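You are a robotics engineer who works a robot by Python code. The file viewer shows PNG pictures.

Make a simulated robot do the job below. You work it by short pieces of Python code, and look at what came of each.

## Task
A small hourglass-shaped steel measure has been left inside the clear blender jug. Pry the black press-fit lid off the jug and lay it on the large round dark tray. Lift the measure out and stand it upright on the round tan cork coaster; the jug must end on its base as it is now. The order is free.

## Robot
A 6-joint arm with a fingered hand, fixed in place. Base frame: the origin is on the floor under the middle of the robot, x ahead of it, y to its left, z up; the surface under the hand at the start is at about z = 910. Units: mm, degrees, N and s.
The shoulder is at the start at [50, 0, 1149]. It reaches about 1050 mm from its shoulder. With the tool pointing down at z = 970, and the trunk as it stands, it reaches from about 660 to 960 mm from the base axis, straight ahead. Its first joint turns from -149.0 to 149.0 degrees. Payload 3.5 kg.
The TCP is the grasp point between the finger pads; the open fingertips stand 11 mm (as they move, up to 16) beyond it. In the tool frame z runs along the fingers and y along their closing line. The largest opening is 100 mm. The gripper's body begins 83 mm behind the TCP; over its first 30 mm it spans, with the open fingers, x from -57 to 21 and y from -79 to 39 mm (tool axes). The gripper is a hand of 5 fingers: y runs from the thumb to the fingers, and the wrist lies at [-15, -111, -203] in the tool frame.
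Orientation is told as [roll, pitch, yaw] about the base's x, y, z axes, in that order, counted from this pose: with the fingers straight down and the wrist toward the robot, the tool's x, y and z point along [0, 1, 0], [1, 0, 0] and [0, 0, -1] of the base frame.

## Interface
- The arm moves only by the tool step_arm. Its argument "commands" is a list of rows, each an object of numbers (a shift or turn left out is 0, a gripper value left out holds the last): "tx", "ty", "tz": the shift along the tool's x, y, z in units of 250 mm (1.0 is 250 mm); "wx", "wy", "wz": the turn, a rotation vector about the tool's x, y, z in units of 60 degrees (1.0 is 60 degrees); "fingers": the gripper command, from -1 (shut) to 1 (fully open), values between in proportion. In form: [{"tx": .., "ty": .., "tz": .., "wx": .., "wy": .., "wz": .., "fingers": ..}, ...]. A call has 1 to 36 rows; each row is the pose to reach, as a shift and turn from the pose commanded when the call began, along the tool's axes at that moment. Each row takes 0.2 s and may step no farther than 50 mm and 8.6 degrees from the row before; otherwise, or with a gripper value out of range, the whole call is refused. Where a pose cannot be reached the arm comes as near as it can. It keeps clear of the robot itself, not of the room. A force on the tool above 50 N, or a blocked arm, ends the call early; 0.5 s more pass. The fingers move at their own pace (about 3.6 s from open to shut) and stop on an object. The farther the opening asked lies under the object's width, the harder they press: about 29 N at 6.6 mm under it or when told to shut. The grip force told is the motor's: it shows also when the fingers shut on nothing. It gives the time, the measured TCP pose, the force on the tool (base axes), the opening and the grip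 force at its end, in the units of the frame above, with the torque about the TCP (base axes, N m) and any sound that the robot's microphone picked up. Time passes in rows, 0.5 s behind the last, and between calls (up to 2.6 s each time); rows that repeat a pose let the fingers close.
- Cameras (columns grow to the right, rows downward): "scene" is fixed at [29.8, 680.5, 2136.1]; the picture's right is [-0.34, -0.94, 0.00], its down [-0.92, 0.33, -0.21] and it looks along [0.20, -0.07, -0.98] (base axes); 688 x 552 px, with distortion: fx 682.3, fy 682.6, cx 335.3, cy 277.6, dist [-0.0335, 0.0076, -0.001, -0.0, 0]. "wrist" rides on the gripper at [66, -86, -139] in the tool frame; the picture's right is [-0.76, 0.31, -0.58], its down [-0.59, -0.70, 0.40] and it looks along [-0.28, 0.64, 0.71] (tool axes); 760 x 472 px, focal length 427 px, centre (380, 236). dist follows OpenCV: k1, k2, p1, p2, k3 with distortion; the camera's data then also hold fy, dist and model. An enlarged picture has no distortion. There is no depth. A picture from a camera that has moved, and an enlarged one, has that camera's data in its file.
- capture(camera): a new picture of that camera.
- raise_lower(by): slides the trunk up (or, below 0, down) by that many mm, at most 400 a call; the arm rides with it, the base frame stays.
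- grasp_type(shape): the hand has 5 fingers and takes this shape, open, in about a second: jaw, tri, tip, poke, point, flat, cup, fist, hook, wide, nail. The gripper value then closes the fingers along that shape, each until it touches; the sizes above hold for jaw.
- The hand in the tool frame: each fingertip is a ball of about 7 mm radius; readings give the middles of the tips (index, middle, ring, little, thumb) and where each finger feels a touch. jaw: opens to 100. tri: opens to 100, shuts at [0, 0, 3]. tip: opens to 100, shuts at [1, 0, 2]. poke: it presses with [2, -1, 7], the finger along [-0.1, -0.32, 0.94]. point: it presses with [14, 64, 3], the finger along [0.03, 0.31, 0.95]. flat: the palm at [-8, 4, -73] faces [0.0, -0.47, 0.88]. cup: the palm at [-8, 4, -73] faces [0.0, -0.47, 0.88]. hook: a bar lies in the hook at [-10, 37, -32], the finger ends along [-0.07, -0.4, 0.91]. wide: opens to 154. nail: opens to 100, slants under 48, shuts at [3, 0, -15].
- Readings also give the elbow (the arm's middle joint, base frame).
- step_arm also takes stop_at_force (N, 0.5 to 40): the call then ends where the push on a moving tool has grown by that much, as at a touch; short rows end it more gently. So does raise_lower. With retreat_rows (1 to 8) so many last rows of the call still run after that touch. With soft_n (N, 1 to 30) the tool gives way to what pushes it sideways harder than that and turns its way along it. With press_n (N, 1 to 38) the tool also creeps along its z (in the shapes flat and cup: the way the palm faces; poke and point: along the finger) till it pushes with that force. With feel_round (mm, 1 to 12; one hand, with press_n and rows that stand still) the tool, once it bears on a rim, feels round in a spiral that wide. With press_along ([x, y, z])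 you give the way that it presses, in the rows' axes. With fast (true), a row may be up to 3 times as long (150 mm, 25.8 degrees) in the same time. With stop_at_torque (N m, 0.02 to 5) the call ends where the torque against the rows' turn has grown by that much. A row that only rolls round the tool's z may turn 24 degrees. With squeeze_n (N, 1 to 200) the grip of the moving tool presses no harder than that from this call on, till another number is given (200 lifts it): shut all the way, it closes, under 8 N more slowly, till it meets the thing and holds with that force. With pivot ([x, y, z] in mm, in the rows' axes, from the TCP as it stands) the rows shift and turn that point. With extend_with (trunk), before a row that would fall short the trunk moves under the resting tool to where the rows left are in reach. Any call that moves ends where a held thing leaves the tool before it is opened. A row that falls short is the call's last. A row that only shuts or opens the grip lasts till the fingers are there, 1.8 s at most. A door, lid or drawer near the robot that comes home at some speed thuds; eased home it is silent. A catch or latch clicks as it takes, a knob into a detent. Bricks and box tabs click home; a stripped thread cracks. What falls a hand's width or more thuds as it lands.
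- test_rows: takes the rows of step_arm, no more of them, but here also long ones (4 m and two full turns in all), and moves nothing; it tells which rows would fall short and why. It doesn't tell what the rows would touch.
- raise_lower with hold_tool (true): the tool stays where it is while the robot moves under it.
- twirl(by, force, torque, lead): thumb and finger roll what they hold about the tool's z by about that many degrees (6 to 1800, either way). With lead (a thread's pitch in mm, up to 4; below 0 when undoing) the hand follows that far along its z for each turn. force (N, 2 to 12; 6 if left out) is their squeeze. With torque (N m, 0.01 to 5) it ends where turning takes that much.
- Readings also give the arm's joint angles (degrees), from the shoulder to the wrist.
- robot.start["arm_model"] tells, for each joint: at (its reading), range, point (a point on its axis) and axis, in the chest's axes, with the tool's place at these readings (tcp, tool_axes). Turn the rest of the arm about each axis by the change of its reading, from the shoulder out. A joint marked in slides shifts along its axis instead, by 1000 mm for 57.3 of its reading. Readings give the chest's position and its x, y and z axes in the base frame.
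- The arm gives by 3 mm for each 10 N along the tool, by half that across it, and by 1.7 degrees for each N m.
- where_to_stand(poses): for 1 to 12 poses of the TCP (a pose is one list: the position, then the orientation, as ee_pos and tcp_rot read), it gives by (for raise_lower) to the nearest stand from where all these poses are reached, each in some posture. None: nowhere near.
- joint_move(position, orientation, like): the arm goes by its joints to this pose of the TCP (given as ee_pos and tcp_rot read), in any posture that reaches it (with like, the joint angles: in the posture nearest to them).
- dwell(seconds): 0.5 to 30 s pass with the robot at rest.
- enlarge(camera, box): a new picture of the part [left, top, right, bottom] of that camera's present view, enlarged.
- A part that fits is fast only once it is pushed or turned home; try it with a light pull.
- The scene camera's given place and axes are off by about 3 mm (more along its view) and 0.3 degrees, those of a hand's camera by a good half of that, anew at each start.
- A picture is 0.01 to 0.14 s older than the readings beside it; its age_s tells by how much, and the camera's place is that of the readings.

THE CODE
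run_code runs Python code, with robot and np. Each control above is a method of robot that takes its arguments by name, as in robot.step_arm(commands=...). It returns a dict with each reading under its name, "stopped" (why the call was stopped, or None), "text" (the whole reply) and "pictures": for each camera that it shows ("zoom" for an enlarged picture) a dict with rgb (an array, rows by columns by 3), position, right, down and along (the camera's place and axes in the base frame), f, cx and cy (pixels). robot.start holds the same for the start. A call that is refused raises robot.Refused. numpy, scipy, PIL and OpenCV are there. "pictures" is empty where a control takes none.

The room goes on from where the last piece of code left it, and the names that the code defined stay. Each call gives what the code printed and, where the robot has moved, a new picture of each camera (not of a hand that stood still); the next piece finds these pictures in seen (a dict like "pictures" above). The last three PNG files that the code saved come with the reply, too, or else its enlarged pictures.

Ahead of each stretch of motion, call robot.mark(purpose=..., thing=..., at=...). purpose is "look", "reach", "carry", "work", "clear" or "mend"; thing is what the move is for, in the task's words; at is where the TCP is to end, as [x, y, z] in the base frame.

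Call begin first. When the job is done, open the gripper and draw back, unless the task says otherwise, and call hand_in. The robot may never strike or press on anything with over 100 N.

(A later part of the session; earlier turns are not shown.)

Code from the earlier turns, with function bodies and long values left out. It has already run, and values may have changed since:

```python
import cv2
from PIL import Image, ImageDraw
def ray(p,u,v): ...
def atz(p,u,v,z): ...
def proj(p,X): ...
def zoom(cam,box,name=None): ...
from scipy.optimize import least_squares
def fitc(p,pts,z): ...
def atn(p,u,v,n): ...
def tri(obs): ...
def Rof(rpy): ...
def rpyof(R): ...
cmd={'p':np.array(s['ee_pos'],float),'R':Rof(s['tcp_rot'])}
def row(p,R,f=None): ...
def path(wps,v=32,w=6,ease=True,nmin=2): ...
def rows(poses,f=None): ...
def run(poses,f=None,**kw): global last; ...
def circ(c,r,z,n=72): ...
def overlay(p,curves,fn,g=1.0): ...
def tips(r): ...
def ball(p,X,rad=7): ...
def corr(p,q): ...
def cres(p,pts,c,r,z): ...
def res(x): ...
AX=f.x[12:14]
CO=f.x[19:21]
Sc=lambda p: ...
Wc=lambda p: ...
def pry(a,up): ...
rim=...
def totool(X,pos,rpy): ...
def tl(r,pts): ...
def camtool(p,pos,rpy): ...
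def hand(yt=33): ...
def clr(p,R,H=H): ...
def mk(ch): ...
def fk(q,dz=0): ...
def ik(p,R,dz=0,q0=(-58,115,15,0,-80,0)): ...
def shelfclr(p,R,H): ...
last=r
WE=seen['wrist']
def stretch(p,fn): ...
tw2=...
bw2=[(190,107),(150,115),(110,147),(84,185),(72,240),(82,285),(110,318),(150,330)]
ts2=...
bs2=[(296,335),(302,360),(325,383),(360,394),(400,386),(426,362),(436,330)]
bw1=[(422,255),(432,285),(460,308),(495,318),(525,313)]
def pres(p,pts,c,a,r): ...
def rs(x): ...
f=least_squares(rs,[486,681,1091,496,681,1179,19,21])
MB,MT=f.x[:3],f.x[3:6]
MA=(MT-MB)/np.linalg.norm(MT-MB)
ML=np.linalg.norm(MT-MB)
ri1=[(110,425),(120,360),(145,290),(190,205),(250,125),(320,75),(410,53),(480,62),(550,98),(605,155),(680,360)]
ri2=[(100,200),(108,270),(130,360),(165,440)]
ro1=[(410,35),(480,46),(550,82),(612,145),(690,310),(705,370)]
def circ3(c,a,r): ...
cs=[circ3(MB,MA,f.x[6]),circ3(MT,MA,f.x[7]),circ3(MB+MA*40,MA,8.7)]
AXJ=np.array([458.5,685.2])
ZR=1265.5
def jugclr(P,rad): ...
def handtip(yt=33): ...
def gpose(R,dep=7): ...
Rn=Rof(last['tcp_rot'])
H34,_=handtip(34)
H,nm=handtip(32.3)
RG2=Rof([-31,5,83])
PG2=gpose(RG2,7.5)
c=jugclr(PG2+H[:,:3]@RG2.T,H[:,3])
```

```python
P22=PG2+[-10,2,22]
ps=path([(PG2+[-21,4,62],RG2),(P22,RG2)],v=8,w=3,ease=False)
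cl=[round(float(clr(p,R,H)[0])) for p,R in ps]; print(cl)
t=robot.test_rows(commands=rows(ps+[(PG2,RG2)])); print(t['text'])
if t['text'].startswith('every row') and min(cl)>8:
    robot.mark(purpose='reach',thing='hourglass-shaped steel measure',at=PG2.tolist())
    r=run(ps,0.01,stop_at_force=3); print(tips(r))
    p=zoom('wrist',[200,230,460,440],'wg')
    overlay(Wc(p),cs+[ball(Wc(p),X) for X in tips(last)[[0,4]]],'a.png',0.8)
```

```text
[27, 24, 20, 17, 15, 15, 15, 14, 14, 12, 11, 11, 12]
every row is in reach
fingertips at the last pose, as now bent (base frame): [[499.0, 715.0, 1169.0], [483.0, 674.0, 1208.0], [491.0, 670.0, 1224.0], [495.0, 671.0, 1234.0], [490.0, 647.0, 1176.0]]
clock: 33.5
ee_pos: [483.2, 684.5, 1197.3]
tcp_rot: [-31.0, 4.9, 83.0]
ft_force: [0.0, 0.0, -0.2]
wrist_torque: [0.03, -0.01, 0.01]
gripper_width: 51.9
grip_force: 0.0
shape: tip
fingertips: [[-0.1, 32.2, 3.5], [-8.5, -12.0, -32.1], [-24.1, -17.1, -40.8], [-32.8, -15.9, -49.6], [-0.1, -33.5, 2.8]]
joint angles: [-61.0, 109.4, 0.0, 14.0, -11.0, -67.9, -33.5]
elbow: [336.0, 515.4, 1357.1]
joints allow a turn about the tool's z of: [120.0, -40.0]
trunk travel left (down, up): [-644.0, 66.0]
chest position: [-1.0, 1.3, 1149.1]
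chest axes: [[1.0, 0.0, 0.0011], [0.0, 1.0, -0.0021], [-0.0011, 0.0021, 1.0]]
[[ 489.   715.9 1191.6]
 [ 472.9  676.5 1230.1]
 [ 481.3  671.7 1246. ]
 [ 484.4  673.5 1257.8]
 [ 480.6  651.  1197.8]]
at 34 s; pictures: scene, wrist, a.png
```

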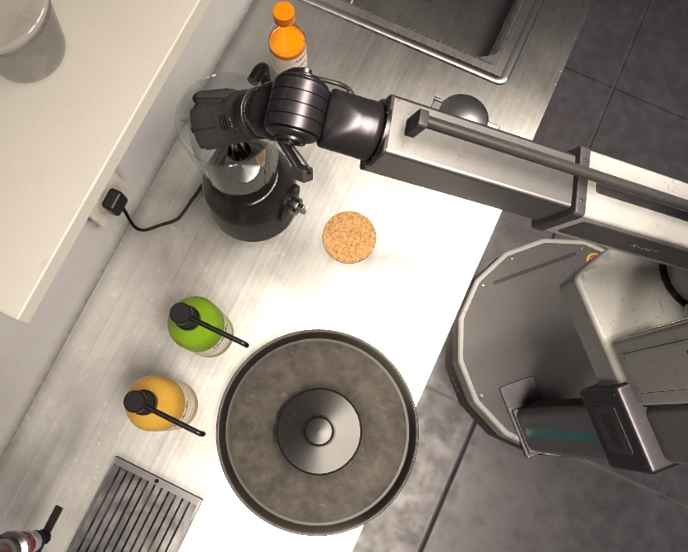

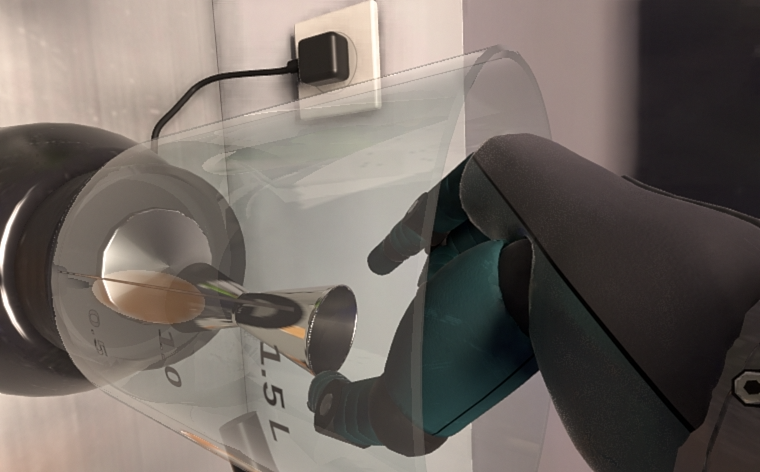

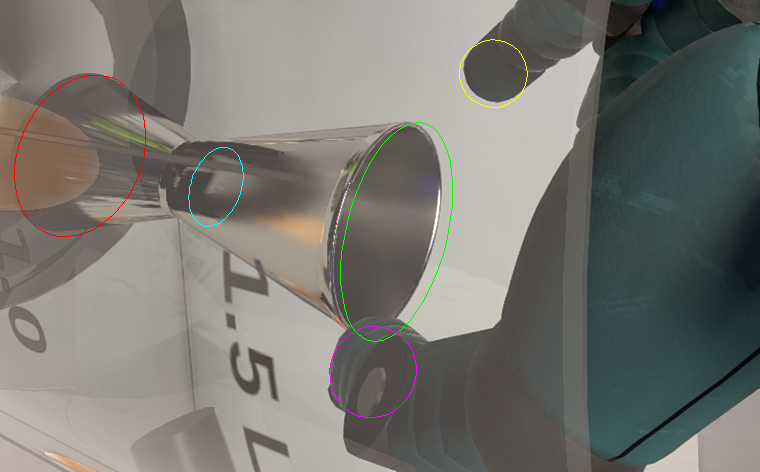

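```python
tw3=[(405,122),(425,130),(437,155),(441,190),(436,235),(422,280),(405,310),(335,305),(328,265),(332,220),(348,172),(375,135)]
def rs2(x):
    b,t=x[:3],x[3:6]; a=(t-b)/np.linalg.norm(t-b)
    C=proj(Wc('wg'),circ3(t,a,x[7])); 
    from scipy.interpolate import interp1d
    Cf=interp1d(np.arange(50),C,axis=0,kind='cubic')(np.linspace(0,49,3000))
    return [0.5*v for v in rs(x)]+[np.linalg.norm(Cf-np.array(q),axis=1).min()/3 for q in tw3]
f2=least_squares(rs2,f.x+[0,0,0,0.5,0,-2,0,0],diff_step=1e-4); print(f2.x,np.abs(f2.fun).max())
MB,MT=f2.x[:3],f2.x[3:6]; MA=(MT-MB)/np.linalg.norm(MT-MB); ML=np.linalg.norm(MT-MB); print(ML,MA*100)
cs=[circ3(MB,MA,f2.x[6]),circ3(MT,MA,f2.x[7])]
overlay(Wc('wg'),cs,'a.png',0.8)
overlay(Wc(seen['wrist']),[circ(AXJ,65.5,ZR),circ(AXJ,69.5,ZR),circ(AXJ,66.3,1180)],'b.png',0.8)
PG2=gpose(RG2,7.5); print(PG2,clr(PG2,RG2,H),cmd['p'],last['ee_pos'])
for u in np.linspace(0,1,6):
    p=P22+(PG2-P22)*u; Tp=p+np.array(last['fingertips'])[[0,4]]@RG2.T
    print(clr(p,RG2,H),[round(float(np.linalg.norm(cs[1]-x,axis=1).min()-7),1) for x in Tp])
```

```text
[ 486.   682.3 1087.6  498.2  682.6 1175.6   19.1   22. ] 1.1363755890066987
88.91807546285133 [13.7  0.3 99.1]
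[ 495.2  683.5 1169.5] (np.float64(1.0677951714237972), 'fl98') [ 482.6  684.6 1196.4] [483.2, 684.5, 1197.3]
(np.float64(11.807873610823968), 'idx3.0') [12.1, 17.4]
(np.float64(10.857533220372485), 'idx0.0') [8.0, 12.8]
(np.float64(8.939741372291078), 'idx0.0') [5.0, 8.7]
(np.float64(6.950256860935357), 'idx0.0') [4.0, 5.7]
(np.float64(4.7737475930647335), 'lit2.0') [5.5, 4.5]
(np.float64(1.0677951714237972), 'fl98') [8.6, 5.6]
at 34 s; pictures: a.png, b.png
```

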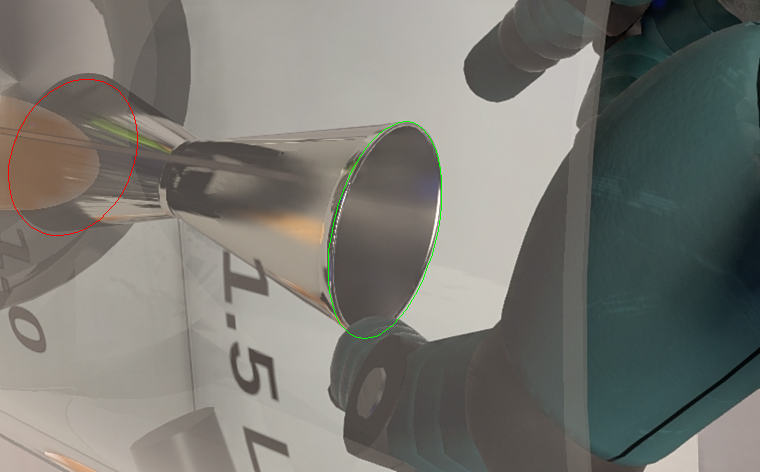

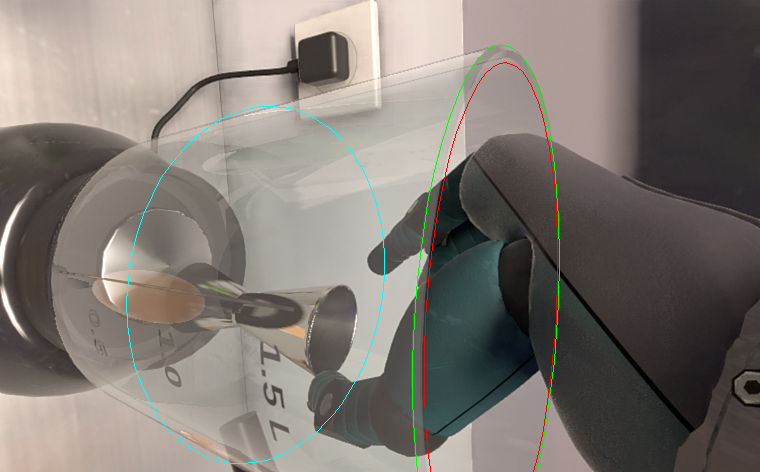

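```python
ZR=1265
out=[]
for yaw in range(80,92,2):
  for pitch in range(4,13,1):
    for roll in range(-38,-26):
        R=Rof([roll,pitch,yaw]); g=gpose(R,7)+[-1,0,0]; c=clr(g,R,H); out.append((round(float(c[0]),1),roll,pitch,yaw,c[1],round(float(np.degrees(np.arcsin(R[:,1]@MA))),1)))
for pitch in range(4,13): print(max(o for o in out if o[2]==pitch))
```

```text
(1.9, -29, 4, 86, 'lit2.0', -3.3)
(2.3, -30, 5, 84, 'lit2.0', -4.0)
(2.5, -31, 6, 84, 'fl98', -5.0)
(3.2, -32, 7, 82, 'lit2.0', -5.7)
(3.3, -33, 8, 82, 'idx0.0', -6.7)
(3.9, -33, 9, 84, 'lit2.0', -7.9)
(4.3, -34, 10, 84, 'idx0.0', -8.9)
(4.5, -34, 11, 86, 'lit2.0', -10.2)
(4.6, -35, 12, 86, 'fl98', -11.2)
at 34 s; pictures: none, as the robot has not moved
```

```python
RG3=Rof([-32.3,7.3,83.5]); PG3=gpose(RG3,7)+[-1.3,0,-0.3]; print(PG3,clr(PG3,RG3,H))
ps=path([(PG3,RG3)],v=4,w=3,ease=False)
r=run(ps,0.01,stop_at_force=2.5); print(tips(r))
p=zoom('wrist',[220,230,480,440],'wg2')
overlay(Wc(p),cs+[ball(Wc(p),X) for X in tips(last)[[0,4]]]+[tips(last)[[0,4]]],'a.png',0.8)
p=zoom('scene',[165,60,320,200],'sg2'); overlay(Sc(p),[],'b.png')
```

```text
[ 493.8  683.6 1168.6] (np.float64(2.5483829567044163), 'fl98')
clock: 35.5
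ee_pos: [492.9, 684.7, 1169.7]
tcp_rot: [-32.4, 6.8, 83.3]
ft_force: [-0.7, -1.1, 1.1]
wrist_torque: [0.04, -0.08, 0.01]
gripper_width: 51.9
grip_force: 0.1
shape: tip
fingertips: [[-0.1, 32.2, 3.5], [-8.5, -12.0, -32.1], [-24.1, -17.1, -40.8], [-32.8, -15.9, -49.6], [-0.1, -33.5, 2.8]]
touch: [-, -, -, [-52.1, 17.5, -40.6], -]
joint angles: [-60.7, 107.1, 0.0, 14.1, -12.2, -66.7, -34.7]
elbow: [343.4, 520.9, 1335.9]
joints allow a turn about the tool's z of: [120.0, -40.0]
trunk travel left (down, up): [-644.0, 66.0]
chest position: [-1.3, 1.2, 1149.1]
chest axes: [[1.0, 0.0001, 0.0013], [-0.0001, 1.0, -0.002], [-0.0013, 0.002, 1.0]]
[[ 498.5  715.9 1163. ]
 [ 482.   677.8 1202.6]
 [ 490.1  673.6 1218.8]
 [ 493.   675.9 1230.6]
 [ 490.6  651.2 1171.4]]
at 36 s; pictures: scene, wrist, a.png, b.png
```

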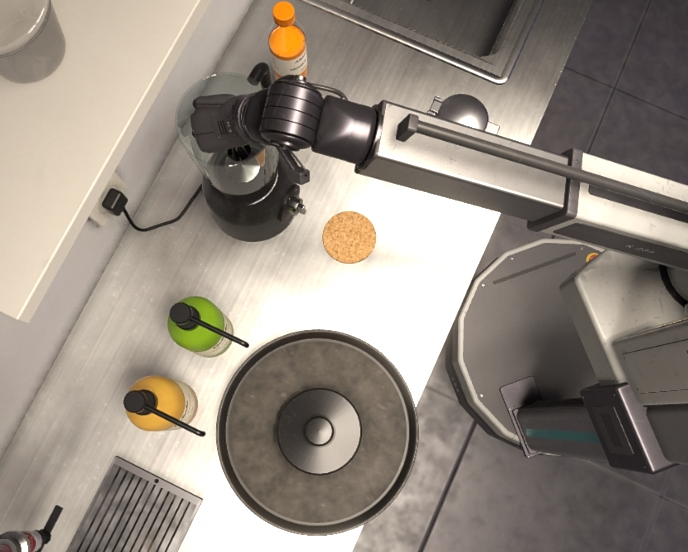

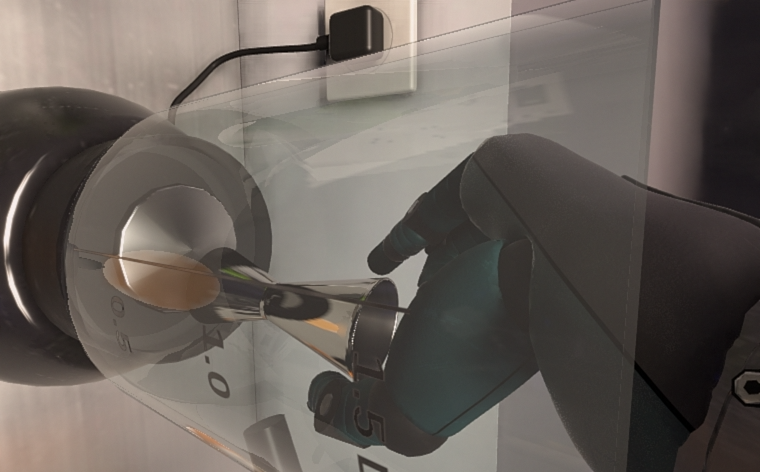

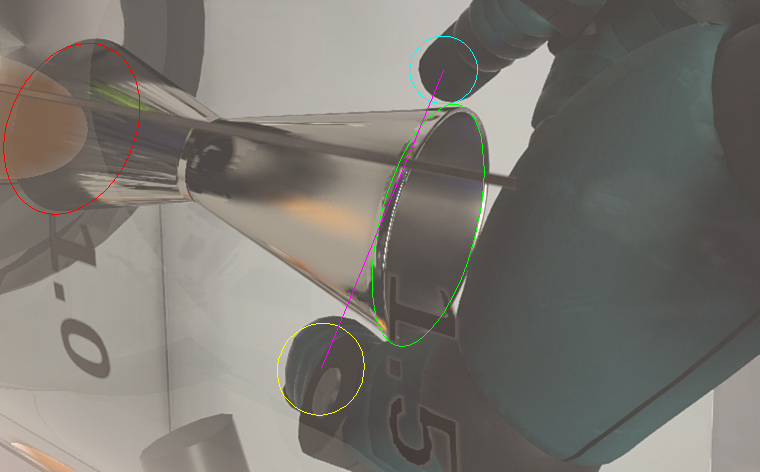

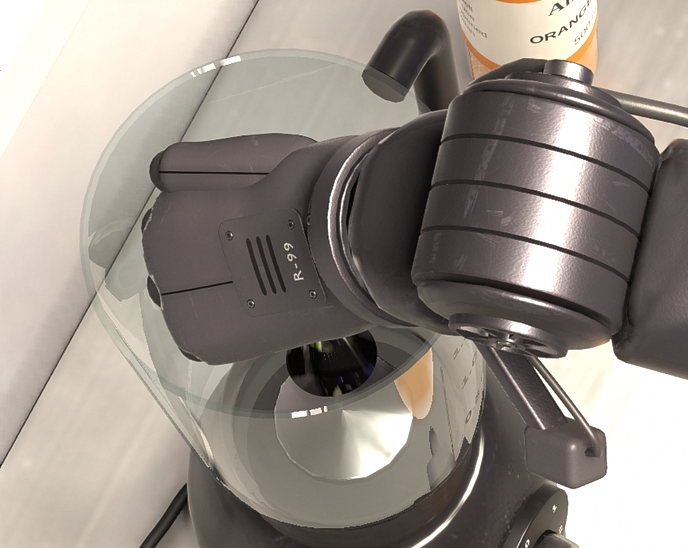

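```python
p=zoom('wrist',[300,265,440,390],'wg3'); stretch(p,'a.png')
g=least_squares(lambda x:pres(Sc('in2'),ts2,np.array([x[0],x[1],1177]),MA,x[2]),[497,682,21]); print(g.x,np.abs(g.fun).max()); RTOP=g.x[2]
```

```text
[497.4 681.3  22.1] 0.7649658721924197
at 36 s; pictures: a.png
```

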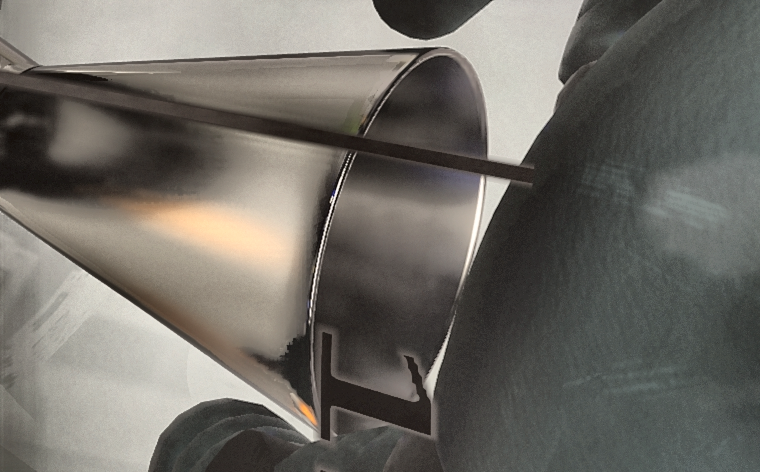

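```python
from scipy.interpolate import interp1d
tw4=[(443,47),(465,56),(481,90),(489,140),(486,205),(476,260),(455,325),(418,53),(385,88),(358,130),(332,185),(315,250),(307,320),(310,380)]
def c3(c,a,r,n=2000):
    u=np.cross(a,[0,1,0]);u/=np.linalg.norm(u);v=np.cross(a,u);t=np.linspace(0,2*np.pi,n);return c+r*(np.outer(np.cos(t),u)+np.outer(np.sin(t),v))
def pxres(p,pts,c,a,r):
    C=proj(p,c3(c,a,r,400)).astype(np.float32).reshape(-1,1,2); return [cv2.pointPolygonTest(C,(float(u),float(v)),True) for u,v in pts]
def r4(x):
    a=np.array([x[3],x[4],1]);a/=np.linalg.norm(a)
    return pxres(Wc('wg3'),tw4,x[:3],a,x[5])+pxres(Sc('in2'),ts2,x[:3]+[x[6],x[7],0],a,x[5])+[x[6],x[7]]
g=least_squares(r4,[497,682,1177,0.13,0.01,21.6,0.1,0.1],diff_step=None,jac=lambda x:np.array([(np.array(r4(x+e))-np.array(r4(x-e)))/(2*e.sum()) for e in np.diag([.05,.05,.05,.003,.003,.03,.05,.05])]).T)
print(np.round(g.x,3).tolist(),np.abs(g.fun).max())
a=np.array([g.x[3],g.x[4],1]);a/=np.linalg.norm(a)
for X in tips(last)[[0,4]]:
    d=X-g.x[:3]; print('depth',-d@a,'radial',d-(d@a)*a)
```

```text
[500.512, 683.732, 1175.631, 0.137, 0.0, 21.924, -2.449, -2.388] 3.2962542570679756
depth 12.767474434392469 radial [-0.2 32.2  0. ]
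depth 5.575563495676752 radial [ -9.2 -32.5   1.3]
at 36 s; pictures: none, as the robot has not moved
```

```python
r=run([(cmd['p'].copy(),cmd['R'])]*2,-1,squeeze_n=10); print(tips(r))
p=zoom('wrist',[180,220,460,450],'wg4'); overlay(Wc(p),cs+[ball(Wc(p),X) for X in tips(last)[[0,4]]],'a.png',0.8)
```

```text
clock: 37.4
ee_pos: [493.2, 684.7, 1169.6]
tcp_rot: [-32.1, 6.9, 83.3]
ft_force: [-1.1, -0.2, 0.0]
mean force: [-1.55, -0.39, 0.1]
wrist_torque: [0.01, -0.01, 0.02]
gripper_width: 35.6
grip_force: 4.4
shape: tip
fingertips: [[1.1, 22.0, 4.2], [-7.6, -15.4, -40.5], [-22.8, -19.3, -47.5], [-31.9, -17.5, -56.9], [0.4, -27.8, 2.2]]
touch: [[-1.3, 18.0, 4.5], -, -, -, [-2.6, -21.7, 3.5]]
joint angles: [-60.7, 107.1, 0.0, 14.1, -12.1, -66.8, -34.7]
elbow: [340.6, 519.1, 1334.3]
joints allow a turn about the tool's z of: [120.0, -40.0]
trunk travel left (down, up): [-644.0, 66.0]
chest position: [-1.2, 1.3, 1149.1]
chest axes: [[1.0, 0.0, 0.0012], [0.0, 1.0, -0.0021], [-0.0012, 0.0021, 1.0]]
[[ 497.   705.7 1162.8]
 [ 477.   675.9 1209.5]
 [ 485.8  672.6 1223.9]
 [ 488.9  675.6 1236.4]
 [ 490.8  656.9 1170.9]]
at 37 s; pictures: scene, wrist, a.png
```

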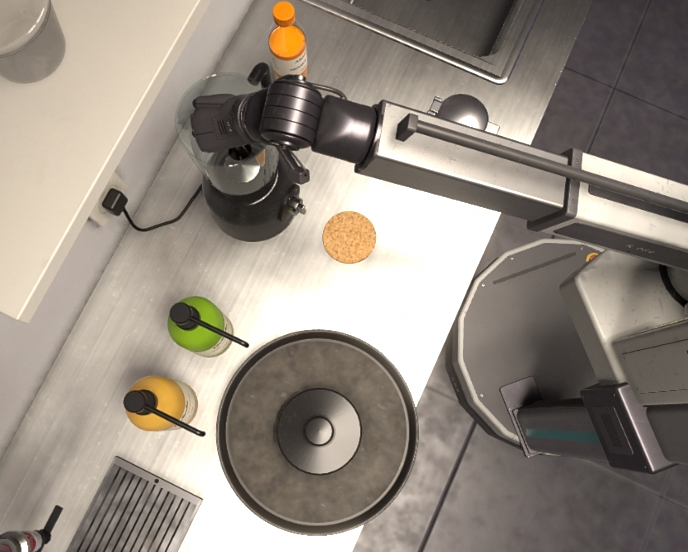

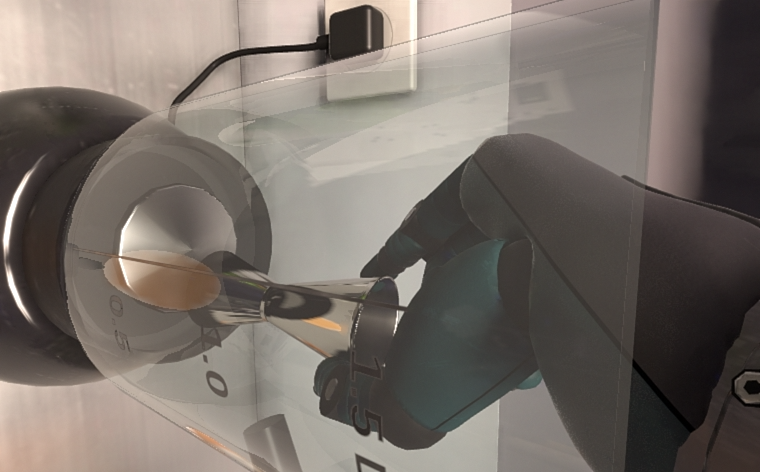

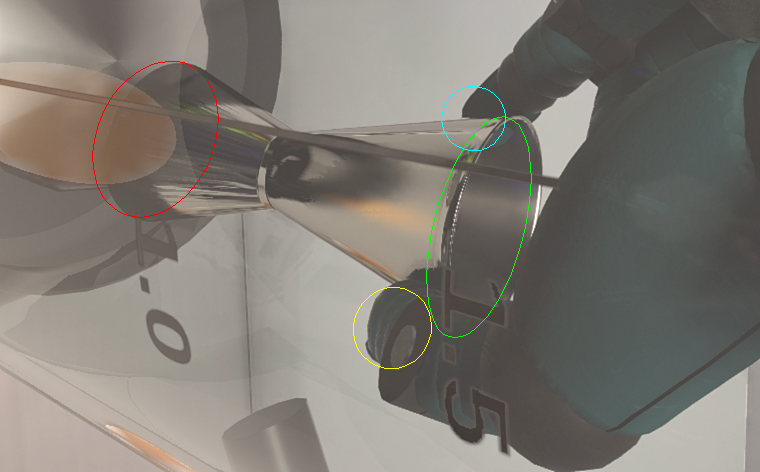

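```python
PGc=cmd['p'].copy()
L1=PGc+[-16,2,45]
ps=path([(PGc+[-9,1,14],RG3),(L1,RG3)],v=5,ease=False)
print([round(float(clr(p,R,H)[0])) for p,R in ps])
robot.mark(purpose='carry',thing='hourglass-shaped steel measure',at=L1.tolist())
r=run(ps,-1,stop_at_force=5); print(tips(r))
p=zoom('wrist',[160,220,440,450],'wg5')
```

```text
[5, 8, 10, 9, 9, 8, 7, 7, 7, 8]
clock: 39.8
ee_pos: [478.3, 685.4, 1214.2]
tcp_rot: [-32.3, 7.0, 83.4]
ft_force: [0.2, 0.2, 0.4]
wrist_torque: [-0.02, 0.02, 0.03]
gripper_width: 35.7
grip_force: 4.4
shape: tip
fingertips: [[1.1, 22.0, 4.2], [-7.7, -15.9, -43.8], [-23.1, -19.9, -49.9], [-30.5, -16.9, -59.9], [0.1, -27.4, 2.7]]
touch: [[-1.1, 16.9, 4.0], -, -, -, [-2.3, -21.5, 3.2]]
joint angles: [-61.8, 110.6, 0.0, 14.6, -12.6, -70.4, -34.4]
elbow: [329.1, 524.9, 1374.6]
joints allow a turn about the tool's z of: [110.0, -30.0]
trunk travel left (down, up): [-644.0, 66.0]
chest position: [-1.1, 1.3, 1149.1]
chest axes: [[1.0, 0.0, 0.0011], [0.0, 1.0, -0.0021], [-0.0011, 0.0021, 1.0]]
[[ 482.1  706.4 1207.4]
 [ 460.3  676.6 1257. ]
 [ 469.7  673.2 1270.7]
 [ 471.1  677.6 1282.7]
 [ 476.5  657.9 1215.2]]
at 40 s; pictures: scene, wrist, 102_zoom.png
```

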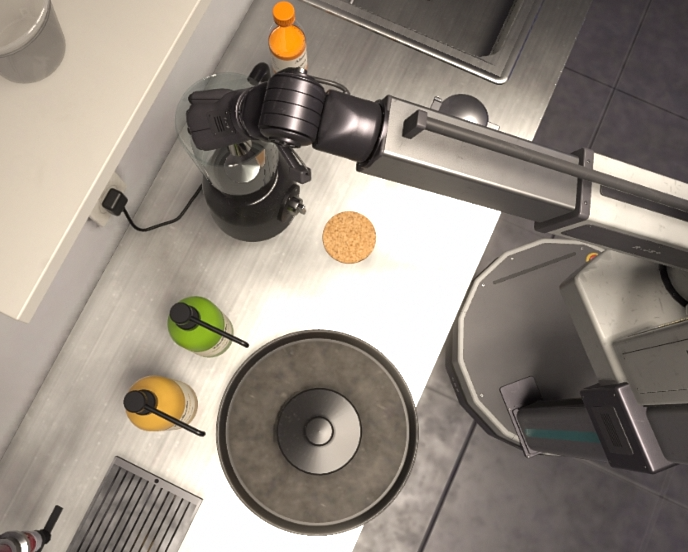

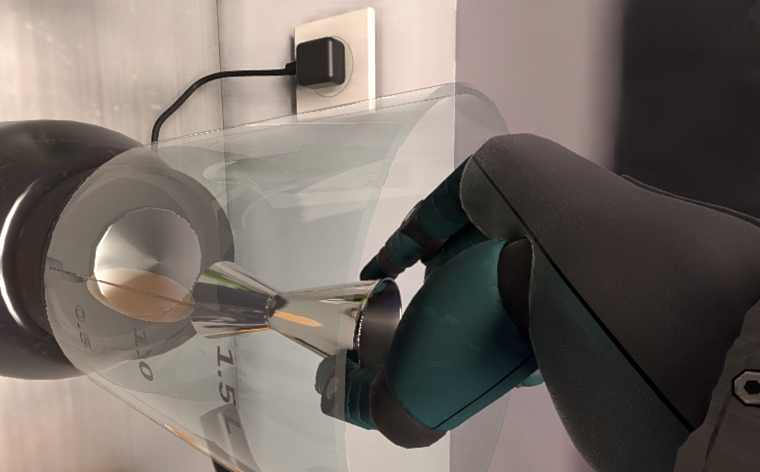

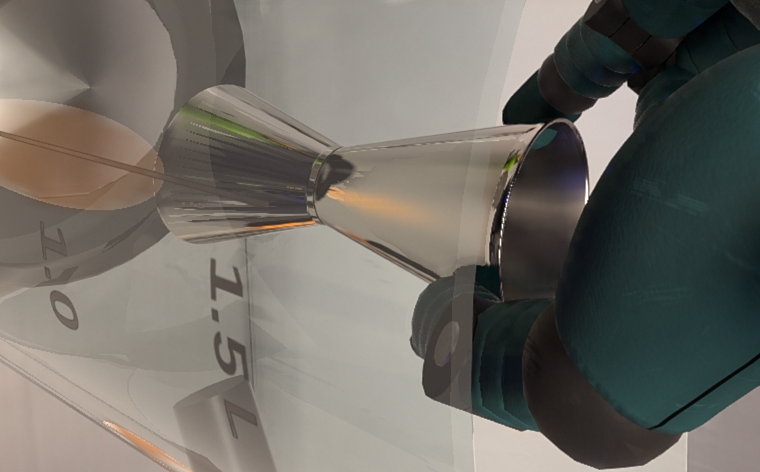

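```python
def numfit(fun,x0,h):
    return least_squares(fun,x0,jac=lambda x:np.array([(np.array(fun(x+e))-np.array(fun(x-e)))/(2*e.sum()) for e in np.diag(h)]).T)
LEN,RT_,RB_=88.3,21.8,19.1
def fitheld(p,tp,bp,t0,a0=(0.1,0.05)):
    def fn(x):
        a=np.array([x[3],x[4],1]);a/=np.linalg.norm(a)
        return pxres(p,tp,x[:3],a,RT_)+pxres(p,bp,x[:3]-LEN*a,a,RB_)
    g=numfit(fn,[*t0,*a0],[.05,.05,.05,.002,.002]); a=np.array([g.x[3],g.x[4],1]);a/=np.linalg.norm(a)
    return g.x[:3],a,np.abs(g.fun).max()
t,a,e=fitheld(Wc('wg5'),[(560,118),(575,125),(586,147),(591,185),(540,128),(520,155),(503,195),(494,240)],[(222,84),(200,91),(180,108),(163,140),(154,185),(159,215),(172,234),(195,244)],[482,684,1221])
Rn=Rof(last['tcp_rot']); tT=Rn.T@(t-np.array(last['ee_pos'])); aT=Rn.T@a
print(t,a*100,e,tT,aT*100)
overlay(Wc('wg5'),[c3(t,a,RT_,60),c3(t-LEN*a,a,RB_,60)],'a.png')
def upright(yaw,aT):
    g=least_squares(lambda x:(Rof([x[0],x[1],yaw])@aT)[:2],[-38,5]); return Rof([*g.x,yaw])
RC=upright(64,aT); print(rpyof(RC))
def place(R,zb): return np.array([*CO,zb])-R@(tT-LEN*aT)
HM=np.vstack([handtip(25)[0]]+[np.c_[c3(tT-k*aT,aT,rr,16),np.full(16,.5)] for k,rr in ((0,RT_),(LEN,RB_))]); nm=nm+['meas']*32
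PC=place(RC,940)
ps=path([([463,686,1280],Rof([-33,5,82])),([449,672,1345],Rof([-34,2,79])),([418,640,1374],Rof([-35,2,76])),([365,585,1352],Rof([-35.5,3,71])),([PC[0]+4,PC[1]+5,1215],upright(66,aT)),(PC,RC)],v=28)
print(len(ps),PC)
for p,R in ps: print(p,round(float(clr(p,R,HM)[0])),clr(p,R,HM)[1],shelfclr(p,R,HM),ik(p,R))
print(robot.test_rows(commands=rows(ps+[(place(RC,905),RC)]))['text'])
```

```text
[ 484.   683.  1221.7] [ 9.   4.8 99.5] 2.077608175454927 [-8.9 -2.6 -2.9] [-60.2  -6.3 -79.6]
[-37.1   3.6  64. ]
29 [ 327.1  547.1 1020.4]
[ 475.2  685.8 1225. ] 12 idx2.8 [ 85.6 100.2 132.7 172.8] [-62.3 111.2  14.7 -13.1 -71.1 -34.2]
[ 472.2  685.9 1238.3] 16 idx2.2 [ 81.9  92.7 123.9 161.6] [-62.5 112.2  14.8 -13.4 -71.8 -33.9]
[ 468.9  686.  1253.3] 20 idx2.0 [ 79.5  86.  114.  149.4] [-62.8 113.2  15.  -13.7 -72.4 -33.4]
[ 465.2  686.  1270. ] 25 idx1.0 [ 72.9  81.2 101.8 136.6] [-63.2 114.4  15.2 -14.2 -73.1 -32.8]
[ 461.3  685.7 1288.3] 36 idx0.8 [ 63.3  74.2  90.2 123.7] [-63.6 115.7  15.4 -14.8 -73.9 -32.1]
[ 457.8  682.8 1309.3] 40 meas [ 46.3  71.6  81.1 111.2] [-63.9 117.2  15.5 -15.6 -74.6 -31.2]
[ 453.7  677.5 1330.5] 36 meas [30.8 65.1 76.9 97.6] [-64.2 118.8  15.6 -16.5 -75.4 -30.2]
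[ 447.4  670.4 1348.2] 28 meas [20.3 57.3 76.6 91. ] [-64.7 120.2  15.5 -17.6 -76.3 -29.1]
[ 434.6  657.2 1365. ] 21 meas [18.1 48.5 83.1 94.3] [-65.6 121.9  15.2 -19.4 -78.2 -28. ]
[ 418.5  640.5 1374. ] 26 meas [ 36.6  51.4  88.2 105.5] [-66.7 123.3  14.5 -21.4 -80.3 -26.7]
[ 400.8  622.1 1371.2] 24 meas [ 61.5  66.6 100.2 126.8] [-68.  124.   13.4 -23.4 -82.1 -24.9]
[ 381.6  602.  1363.6] 30 meas [ 89.3  90.4 119.6 152.7] [-69.4 124.5  12.2 -25.6 -83.9 -23. ]
[ 366.5  586.5 1353.5] 47 meas [111.8 112.8 138.5 172.9] [-70.7 124.6  11.1 -27.4 -85.2 -21.3]
[ 357.1  577.3 1339.5] 60 meas [127.7 131.6 156.9 190.9] [-71.6 124.1  10.2 -28.9 -85.7 -19.7]
[ 348.8  569.2 1317.9] 72 meas [146.  154.6 181.4 212.9] [-72.4 122.8   9.2 -30.4 -85.5 -17.9]
[ 341.6  562.3 1291.3] 72 idx0.0 [166.8 180.6 209.5 236.3] [-73.2 121.    8.1 -31.8 -84.8 -15.9]
[ 336.1  557.1 1262.5] 75 idx1.0 [189.1 207.5 238.4 260.2] [-73.9 118.8   7.  -33.1 -83.6 -13.8]
[ 332.5  553.5 1234.2] 80 idx1.0 [210.8 233.1 265.7 281.8] [-74.4 116.5   6.1 -34.1 -82.2 -11.9]
[ 330.9  551.8 1208.9] 83 idx1.0 [230.  255.4 285.9 300.6] [-74.6 114.3   5.4 -34.7 -80.8 -10.1]
[ 330.   550.7 1185.2] 85 idx1.0 [248.4 276.4 301.6 318.5] [-74.7 112.1   4.9 -35.2 -79.2  -8.5]
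[ 329.3  549.8 1162.1] 87 idx1.0 [266.9 297.1 316.9 336.5] [-74.8 109.9   4.4 -35.7 -77.7  -6.9]
[ 328.6  549.  1139.8] 89 idx1.0 [285.4 317.1 332.4 354.4] [-74.9 107.7   3.9 -36.3 -76.1  -5.2]
[ 328.2  548.4 1118.4] 90 idx1.0 [303.5 331.3 347.8 371.8] [-75.  105.6   3.6 -36.8 -74.6  -3.6]
[ 327.8  547.9 1098.2] 91 idx1.0 [320.8 344.1 362.9 388.6] [-75.  103.5   3.3 -37.3 -73.1  -2.1]
[ 327.5  547.5 1079.3] 92 idx1.0 [337.3 356.6 377.3 404.5] [-75.1 101.5   3.  -37.7 -71.6  -0.7]
[ 327.3  547.3 1061.9] 95 idx1.0 [352.6 368.5 390.9 419.4] [-75.1  99.7   2.8 -38.2 -70.3   0.6]
[ 327.2  547.2 1046.2] 96 mid2.0 [364.  379.5 403.3 432.9] [-75.1  98.    2.7 -38.6 -69.    1.8]
[ 327.1  547.1 1032.3] 97 lit3.0 [372.5 389.5 414.5 444.9] [-75.1  96.5   2.6 -38.9 -67.9   2.8]
[ 327.1  547.1 1020.4] 98 lit3.0 [380.  398.2 424.1 455.2] [-75.1  95.2   2.5 -39.2 -66.9   3.7]
every row is in reach
fingertips at the last pose, as now bent (base frame): [[338.0, 566.0, 981.0], [303.0, 544.0, 1027.0], [309.0, 537.0, 1041.0], [312.0, 540.0, 1053.0], [317.0, 522.0, 985.0]]
at 40 s; pictures: scene, wrist, a.png
```

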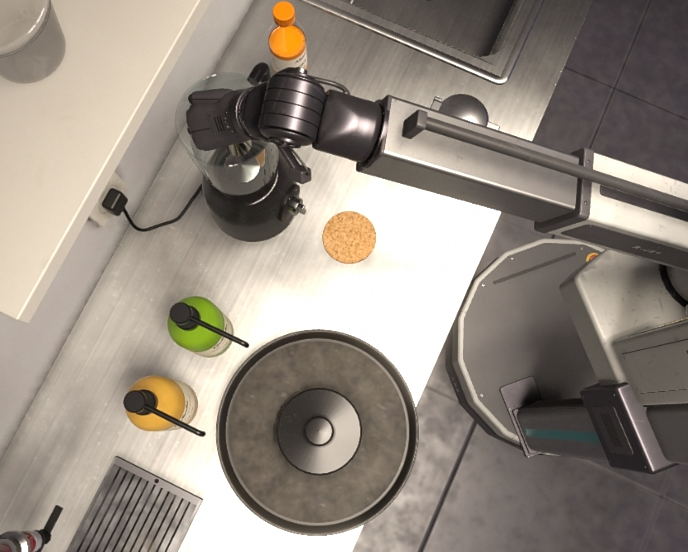

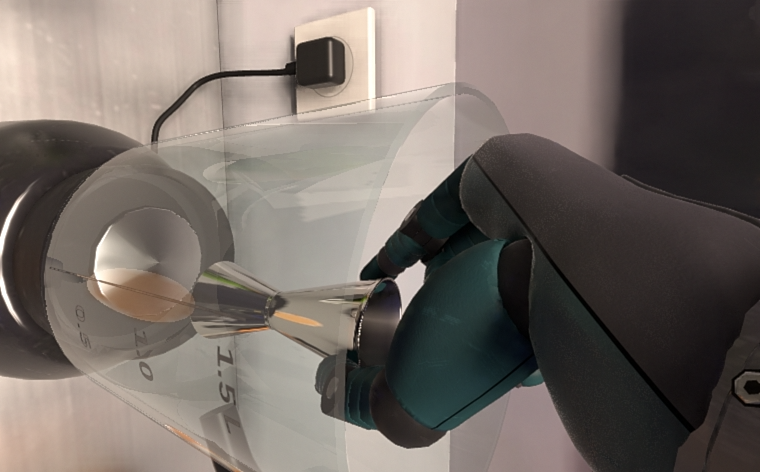

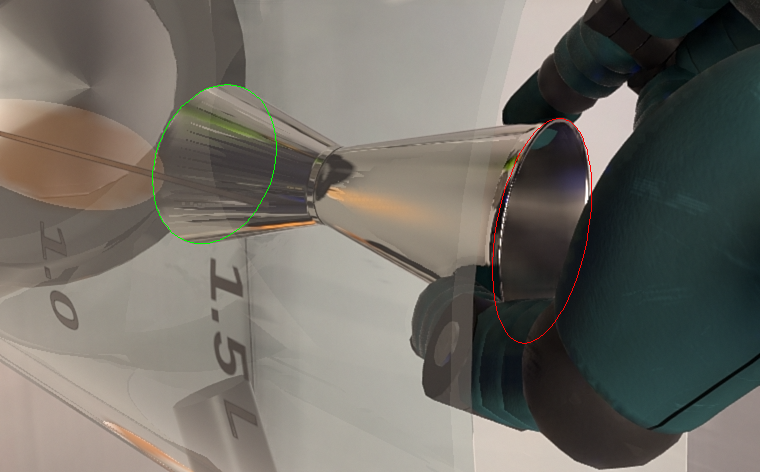

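```python
DIAL=tri([(Sc('base'),619,360),(Wc('wd'),193,402)])[0]; dmin=min((np.linalg.norm(p+HM[:,:3]@R.T-DIAL,axis=1)-HM[:,3]).min() for p,R in ps+[(place(RC,912),RC)]); print(DIAL,dmin)
assert dmin>25
robot.mark(purpose='carry',thing='hourglass-shaped steel measure',at=place(RC,914).tolist())
r=run(ps,-1)
p=zoom('wrist',[80,200,440,460],'wp1'); p=zoom('scene',[280,170,420,300],'sp1')
```

```text
[ 381.8  608.1 1003.2] 48.93107299785178
clock: 46.0
ee_pos: [324.8, 545.9, 1021.7]
tcp_rot: [-37.2, 3.8, 64.3]
ft_force: [0.4, -0.6, 0.0]
wrist_torque: [-0.02, 0.02, -0.03]
gripper_width: 30.5
grip_force: 4.4
shape: tip
fingertips: [[-0.4, 20.8, 3.8], [-7.7, -15.7, -45.7], [-23.4, -18.7, -52.3], [-32.5, -17.4, -59.7], [-0.1, -25.5, 2.5]]
touch: [[-2.1, 16.5, 3.5], -, -, -, [-2.5, -20.1, 2.7]]
joint angles: [-75.1, 95.7, 0.0, 2.4, -39.0, -67.0, 3.1]
elbow: [154.5, 404.4, 1190.4]
joints allow a turn about the tool's z of: [100.0, -60.0]
trunk travel left (down, up): [-644.0, 66.0]
chest position: [-1.5, 1.1, 1149.1]
chest axes: [[1.0, 0.0, 0.0015], [0.0, 1.0, -0.0019], [-0.0015, 0.0019, 1.0]]
at 46 s; pictures: scene, wrist, 107_zoom.png, 108_zoom.png
```

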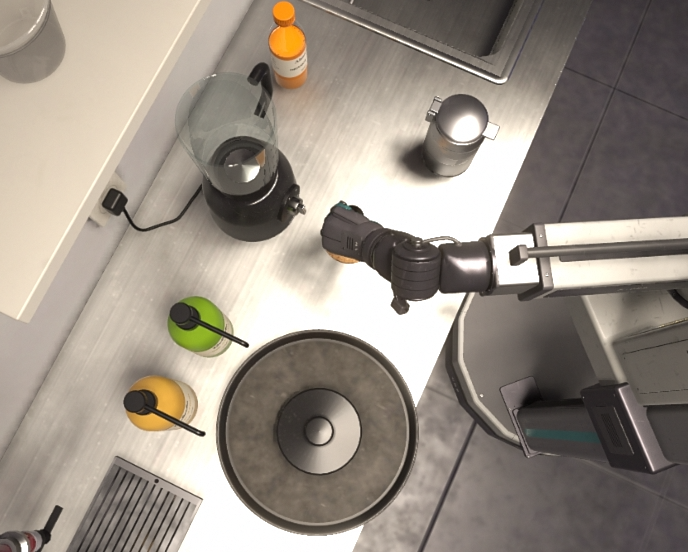

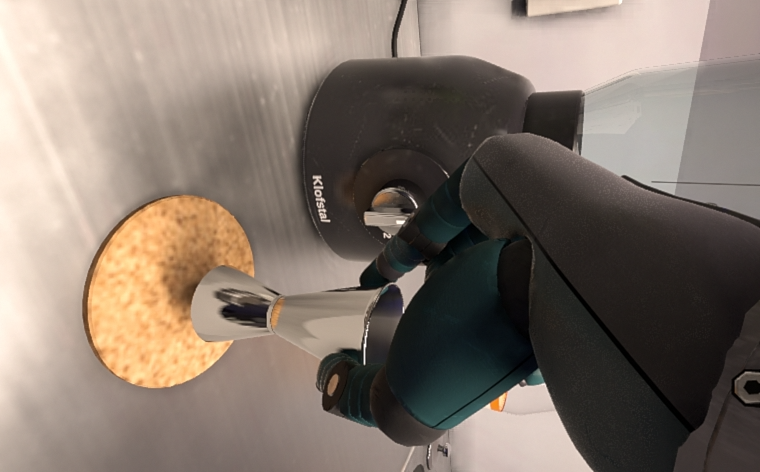

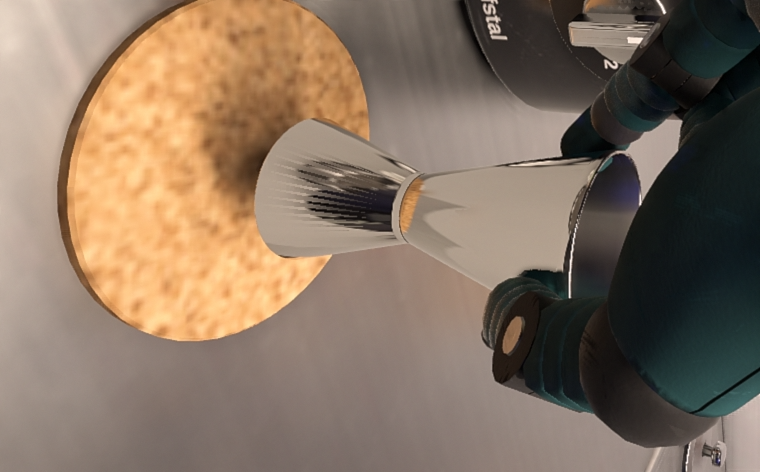

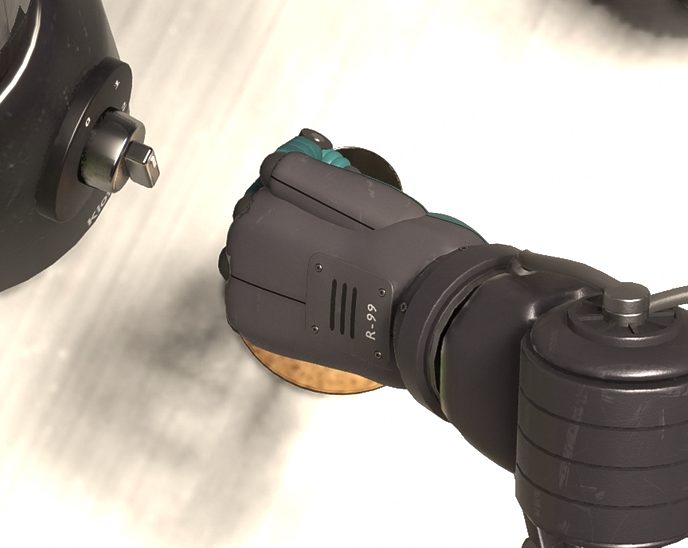

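```python
t,a,e=fitheld(Wc('wp1'),[(620,151),(633,158),(640,178),(642,198),(603,161),(585,190),(571,228),(564,265)],[(315,118),(295,125),(275,143),(260,170),(254,205),(259,233),(271,251),(290,258)],[333,540,1028],(0.01,0.01))
Rn=Rof(last['tcp_rot']); tT=Rn.T@(t-np.array(last['ee_pos'])); aT=Rn.T@a
print(t,a*100,e,tT,aT*100,'bottom',t-LEN*a)
WP=seen['wrist']
cp=[(185,195),(215,203),(243,230),(254,265),(230,345),(195,376),(155,388),(120,379),(96,350),(87,310),(96,265),(125,220),(155,201)]
for z in (910,913,916,919): print(z,fitc(Wc(WP),cp,z))
print(rpyof(upright(64,aT)))
overlay(Wc('wp1'),[c3(t,a,RT_,60),c3(t-LEN*a,a,RB_,60),circ(CO,49.7,914)],'a.png')
overlay(Sc('sp1'),[c3(t,a,RT_,60),c3(t-LEN*a,a,RB_,60),circ(CO,49.7,914)],'b.png')
```

```text
[ 331.9  540.5 1031.3] [ 3.1  0.8 99.9] 1.1202002388158308 [-12.7  -2.4  -2.3] [-62.4  -4.6 -78. ] bottom [329.2 539.8 943.1]
910 (array([334.9, 543.1,  51.2]), np.float64(0.5370799910842265))
913 (array([332.3, 542.9,  50.4]), np.float64(0.5286980849430947))
916 (array([329.7, 542.8,  49.6]), np.float64(0.5203161784468051))
919 (array([327.1, 542.6,  48.8]), np.float64(0.5119342720028612))
[-38.6   2.6  64. ]
at 46 s; pictures: a.png, b.png
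```

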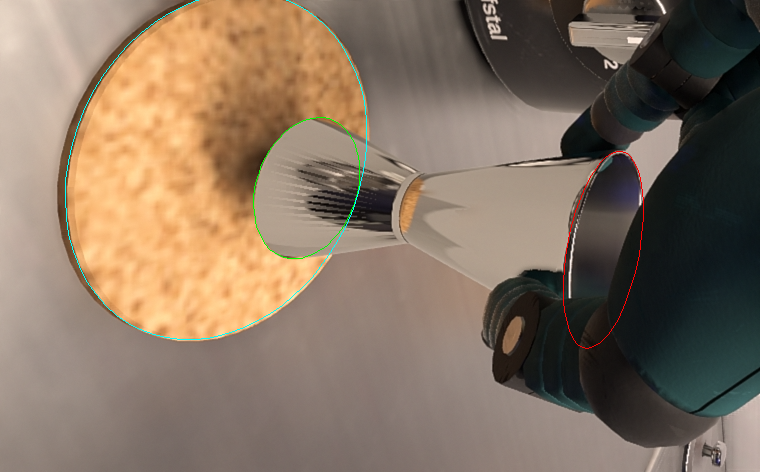

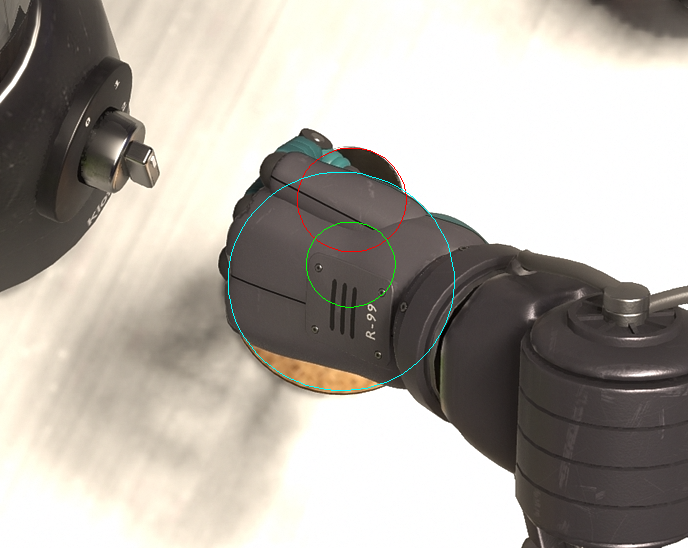

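```python
RC2=upright(64,aT)
off=cmd['p']-np.array(last['ee_pos'])
PD=place(RC2,913.5)+off*[0.5,0.5,0.5]; print(PD,off)
r=run(path([(PD,RC2)],v=5,ease=False),-1,stop_at_force=2)
p=zoom('wrist',[80,200,440,460],'wp2')
Rn=Rof(last['tcp_rot']); t=np.array(last['ee_pos'])+Rn@tT; a=Rn@aT; print(t-LEN*a)
overlay(Wc('wp2'),[c3(t,a,RT_,60),c3(t-LEN*a,a,RB_,60),circ(CO,49.7,914)],'a.png')
Image.fromarray(p['rgb']).save('b.png')
```

```text
[325.4 548.9 991.3] [ 2.3  1.2 -1.3]
clock: 47.7
ee_pos: [325.1, 547.2, 992.8]
tcp_rot: [-38.5, 2.7, 64.1]
ft_force: [-0.6, 0.7, 0.3]
wrist_torque: [-0.02, 0.02, 0.0]
gripper_width: 28.8
grip_force: 0.0
shape: tip
fingertips: [[1.3, 12.5, 3.5], [-7.7, -15.7, -45.7], [-23.4, -18.7, -52.3], [-32.5, -17.4, -59.7], [-0.3, -18.5, 1.0]]
joint angles: [-75.7, 92.0, 0.0, 2.3, -41.9, -64.1, 6.8]
elbow: [150.8, 404.9, 1163.1]
joints allow a turn about the tool's z of: [100.0, -70.0]
trunk travel left (down, up): [-644.0, 66.0]
chest position: [-1.6, 1.0, 1149.1]
chest axes: [[1.0, 0.0, 0.0015], [0.0, 1.0, -0.0018], [-0.0015, 0.0018, 1.0]]
[331.7 541.7 914.3]
at 48 s; pictures: scene, wrist, a.png, b.png
```

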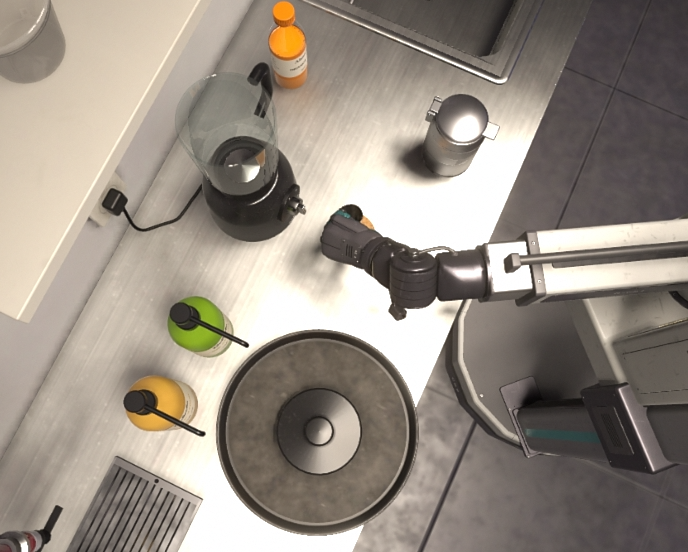

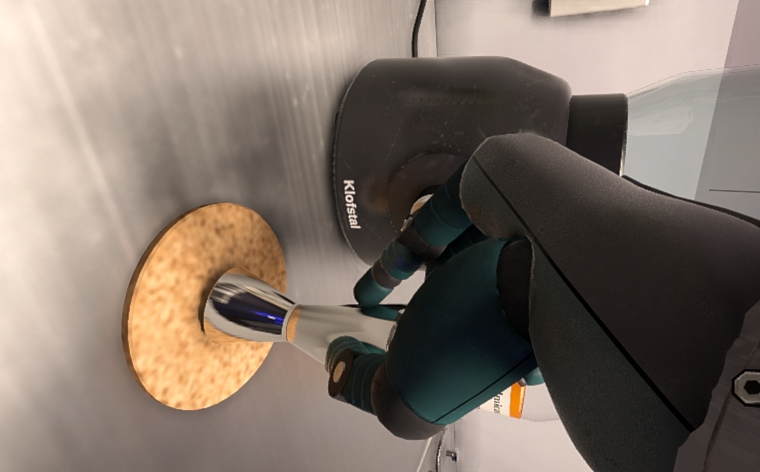

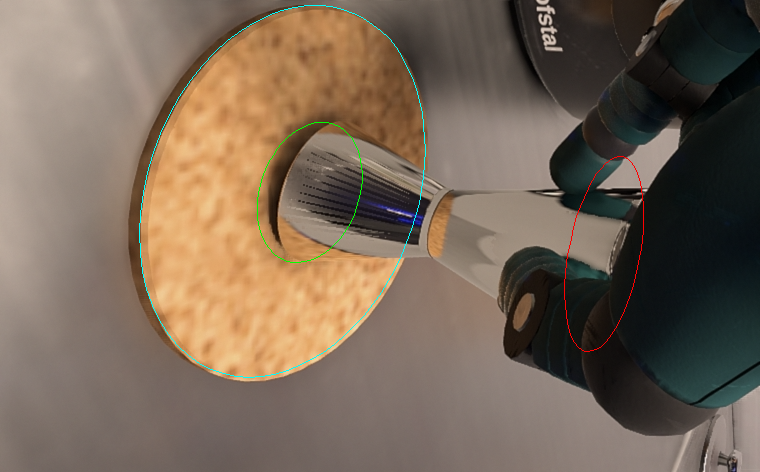

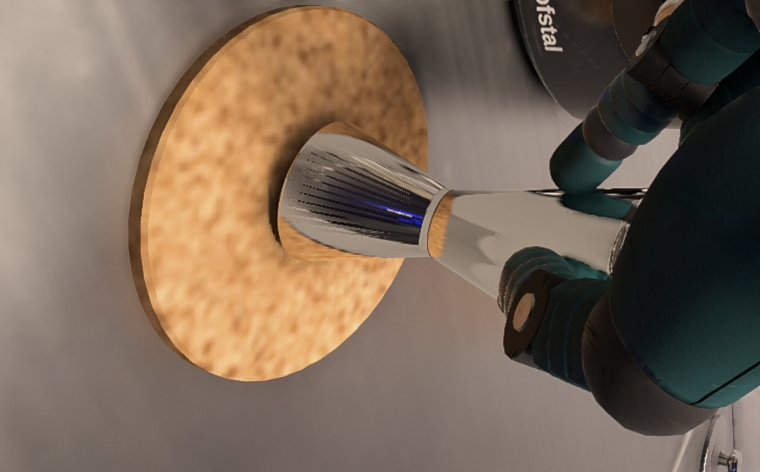

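```python
r=robot.capture(camera='wrist'); print(r['text']); Wn=r['pictures']['wrist']; Image.fromarray(Wn['rgb']).save('a.png')
p=zoom('wrist',[80,200,440,460],'wp3'); Image.fromarray(p['rgb']).save('b.png')
p=zoom('scene',[280,160,420,290],'sp3'); Image.fromarray(p['rgb']).save('c.png')
```

```text
taken
at 48 s; pictures: a.png, b.png, c.png
```

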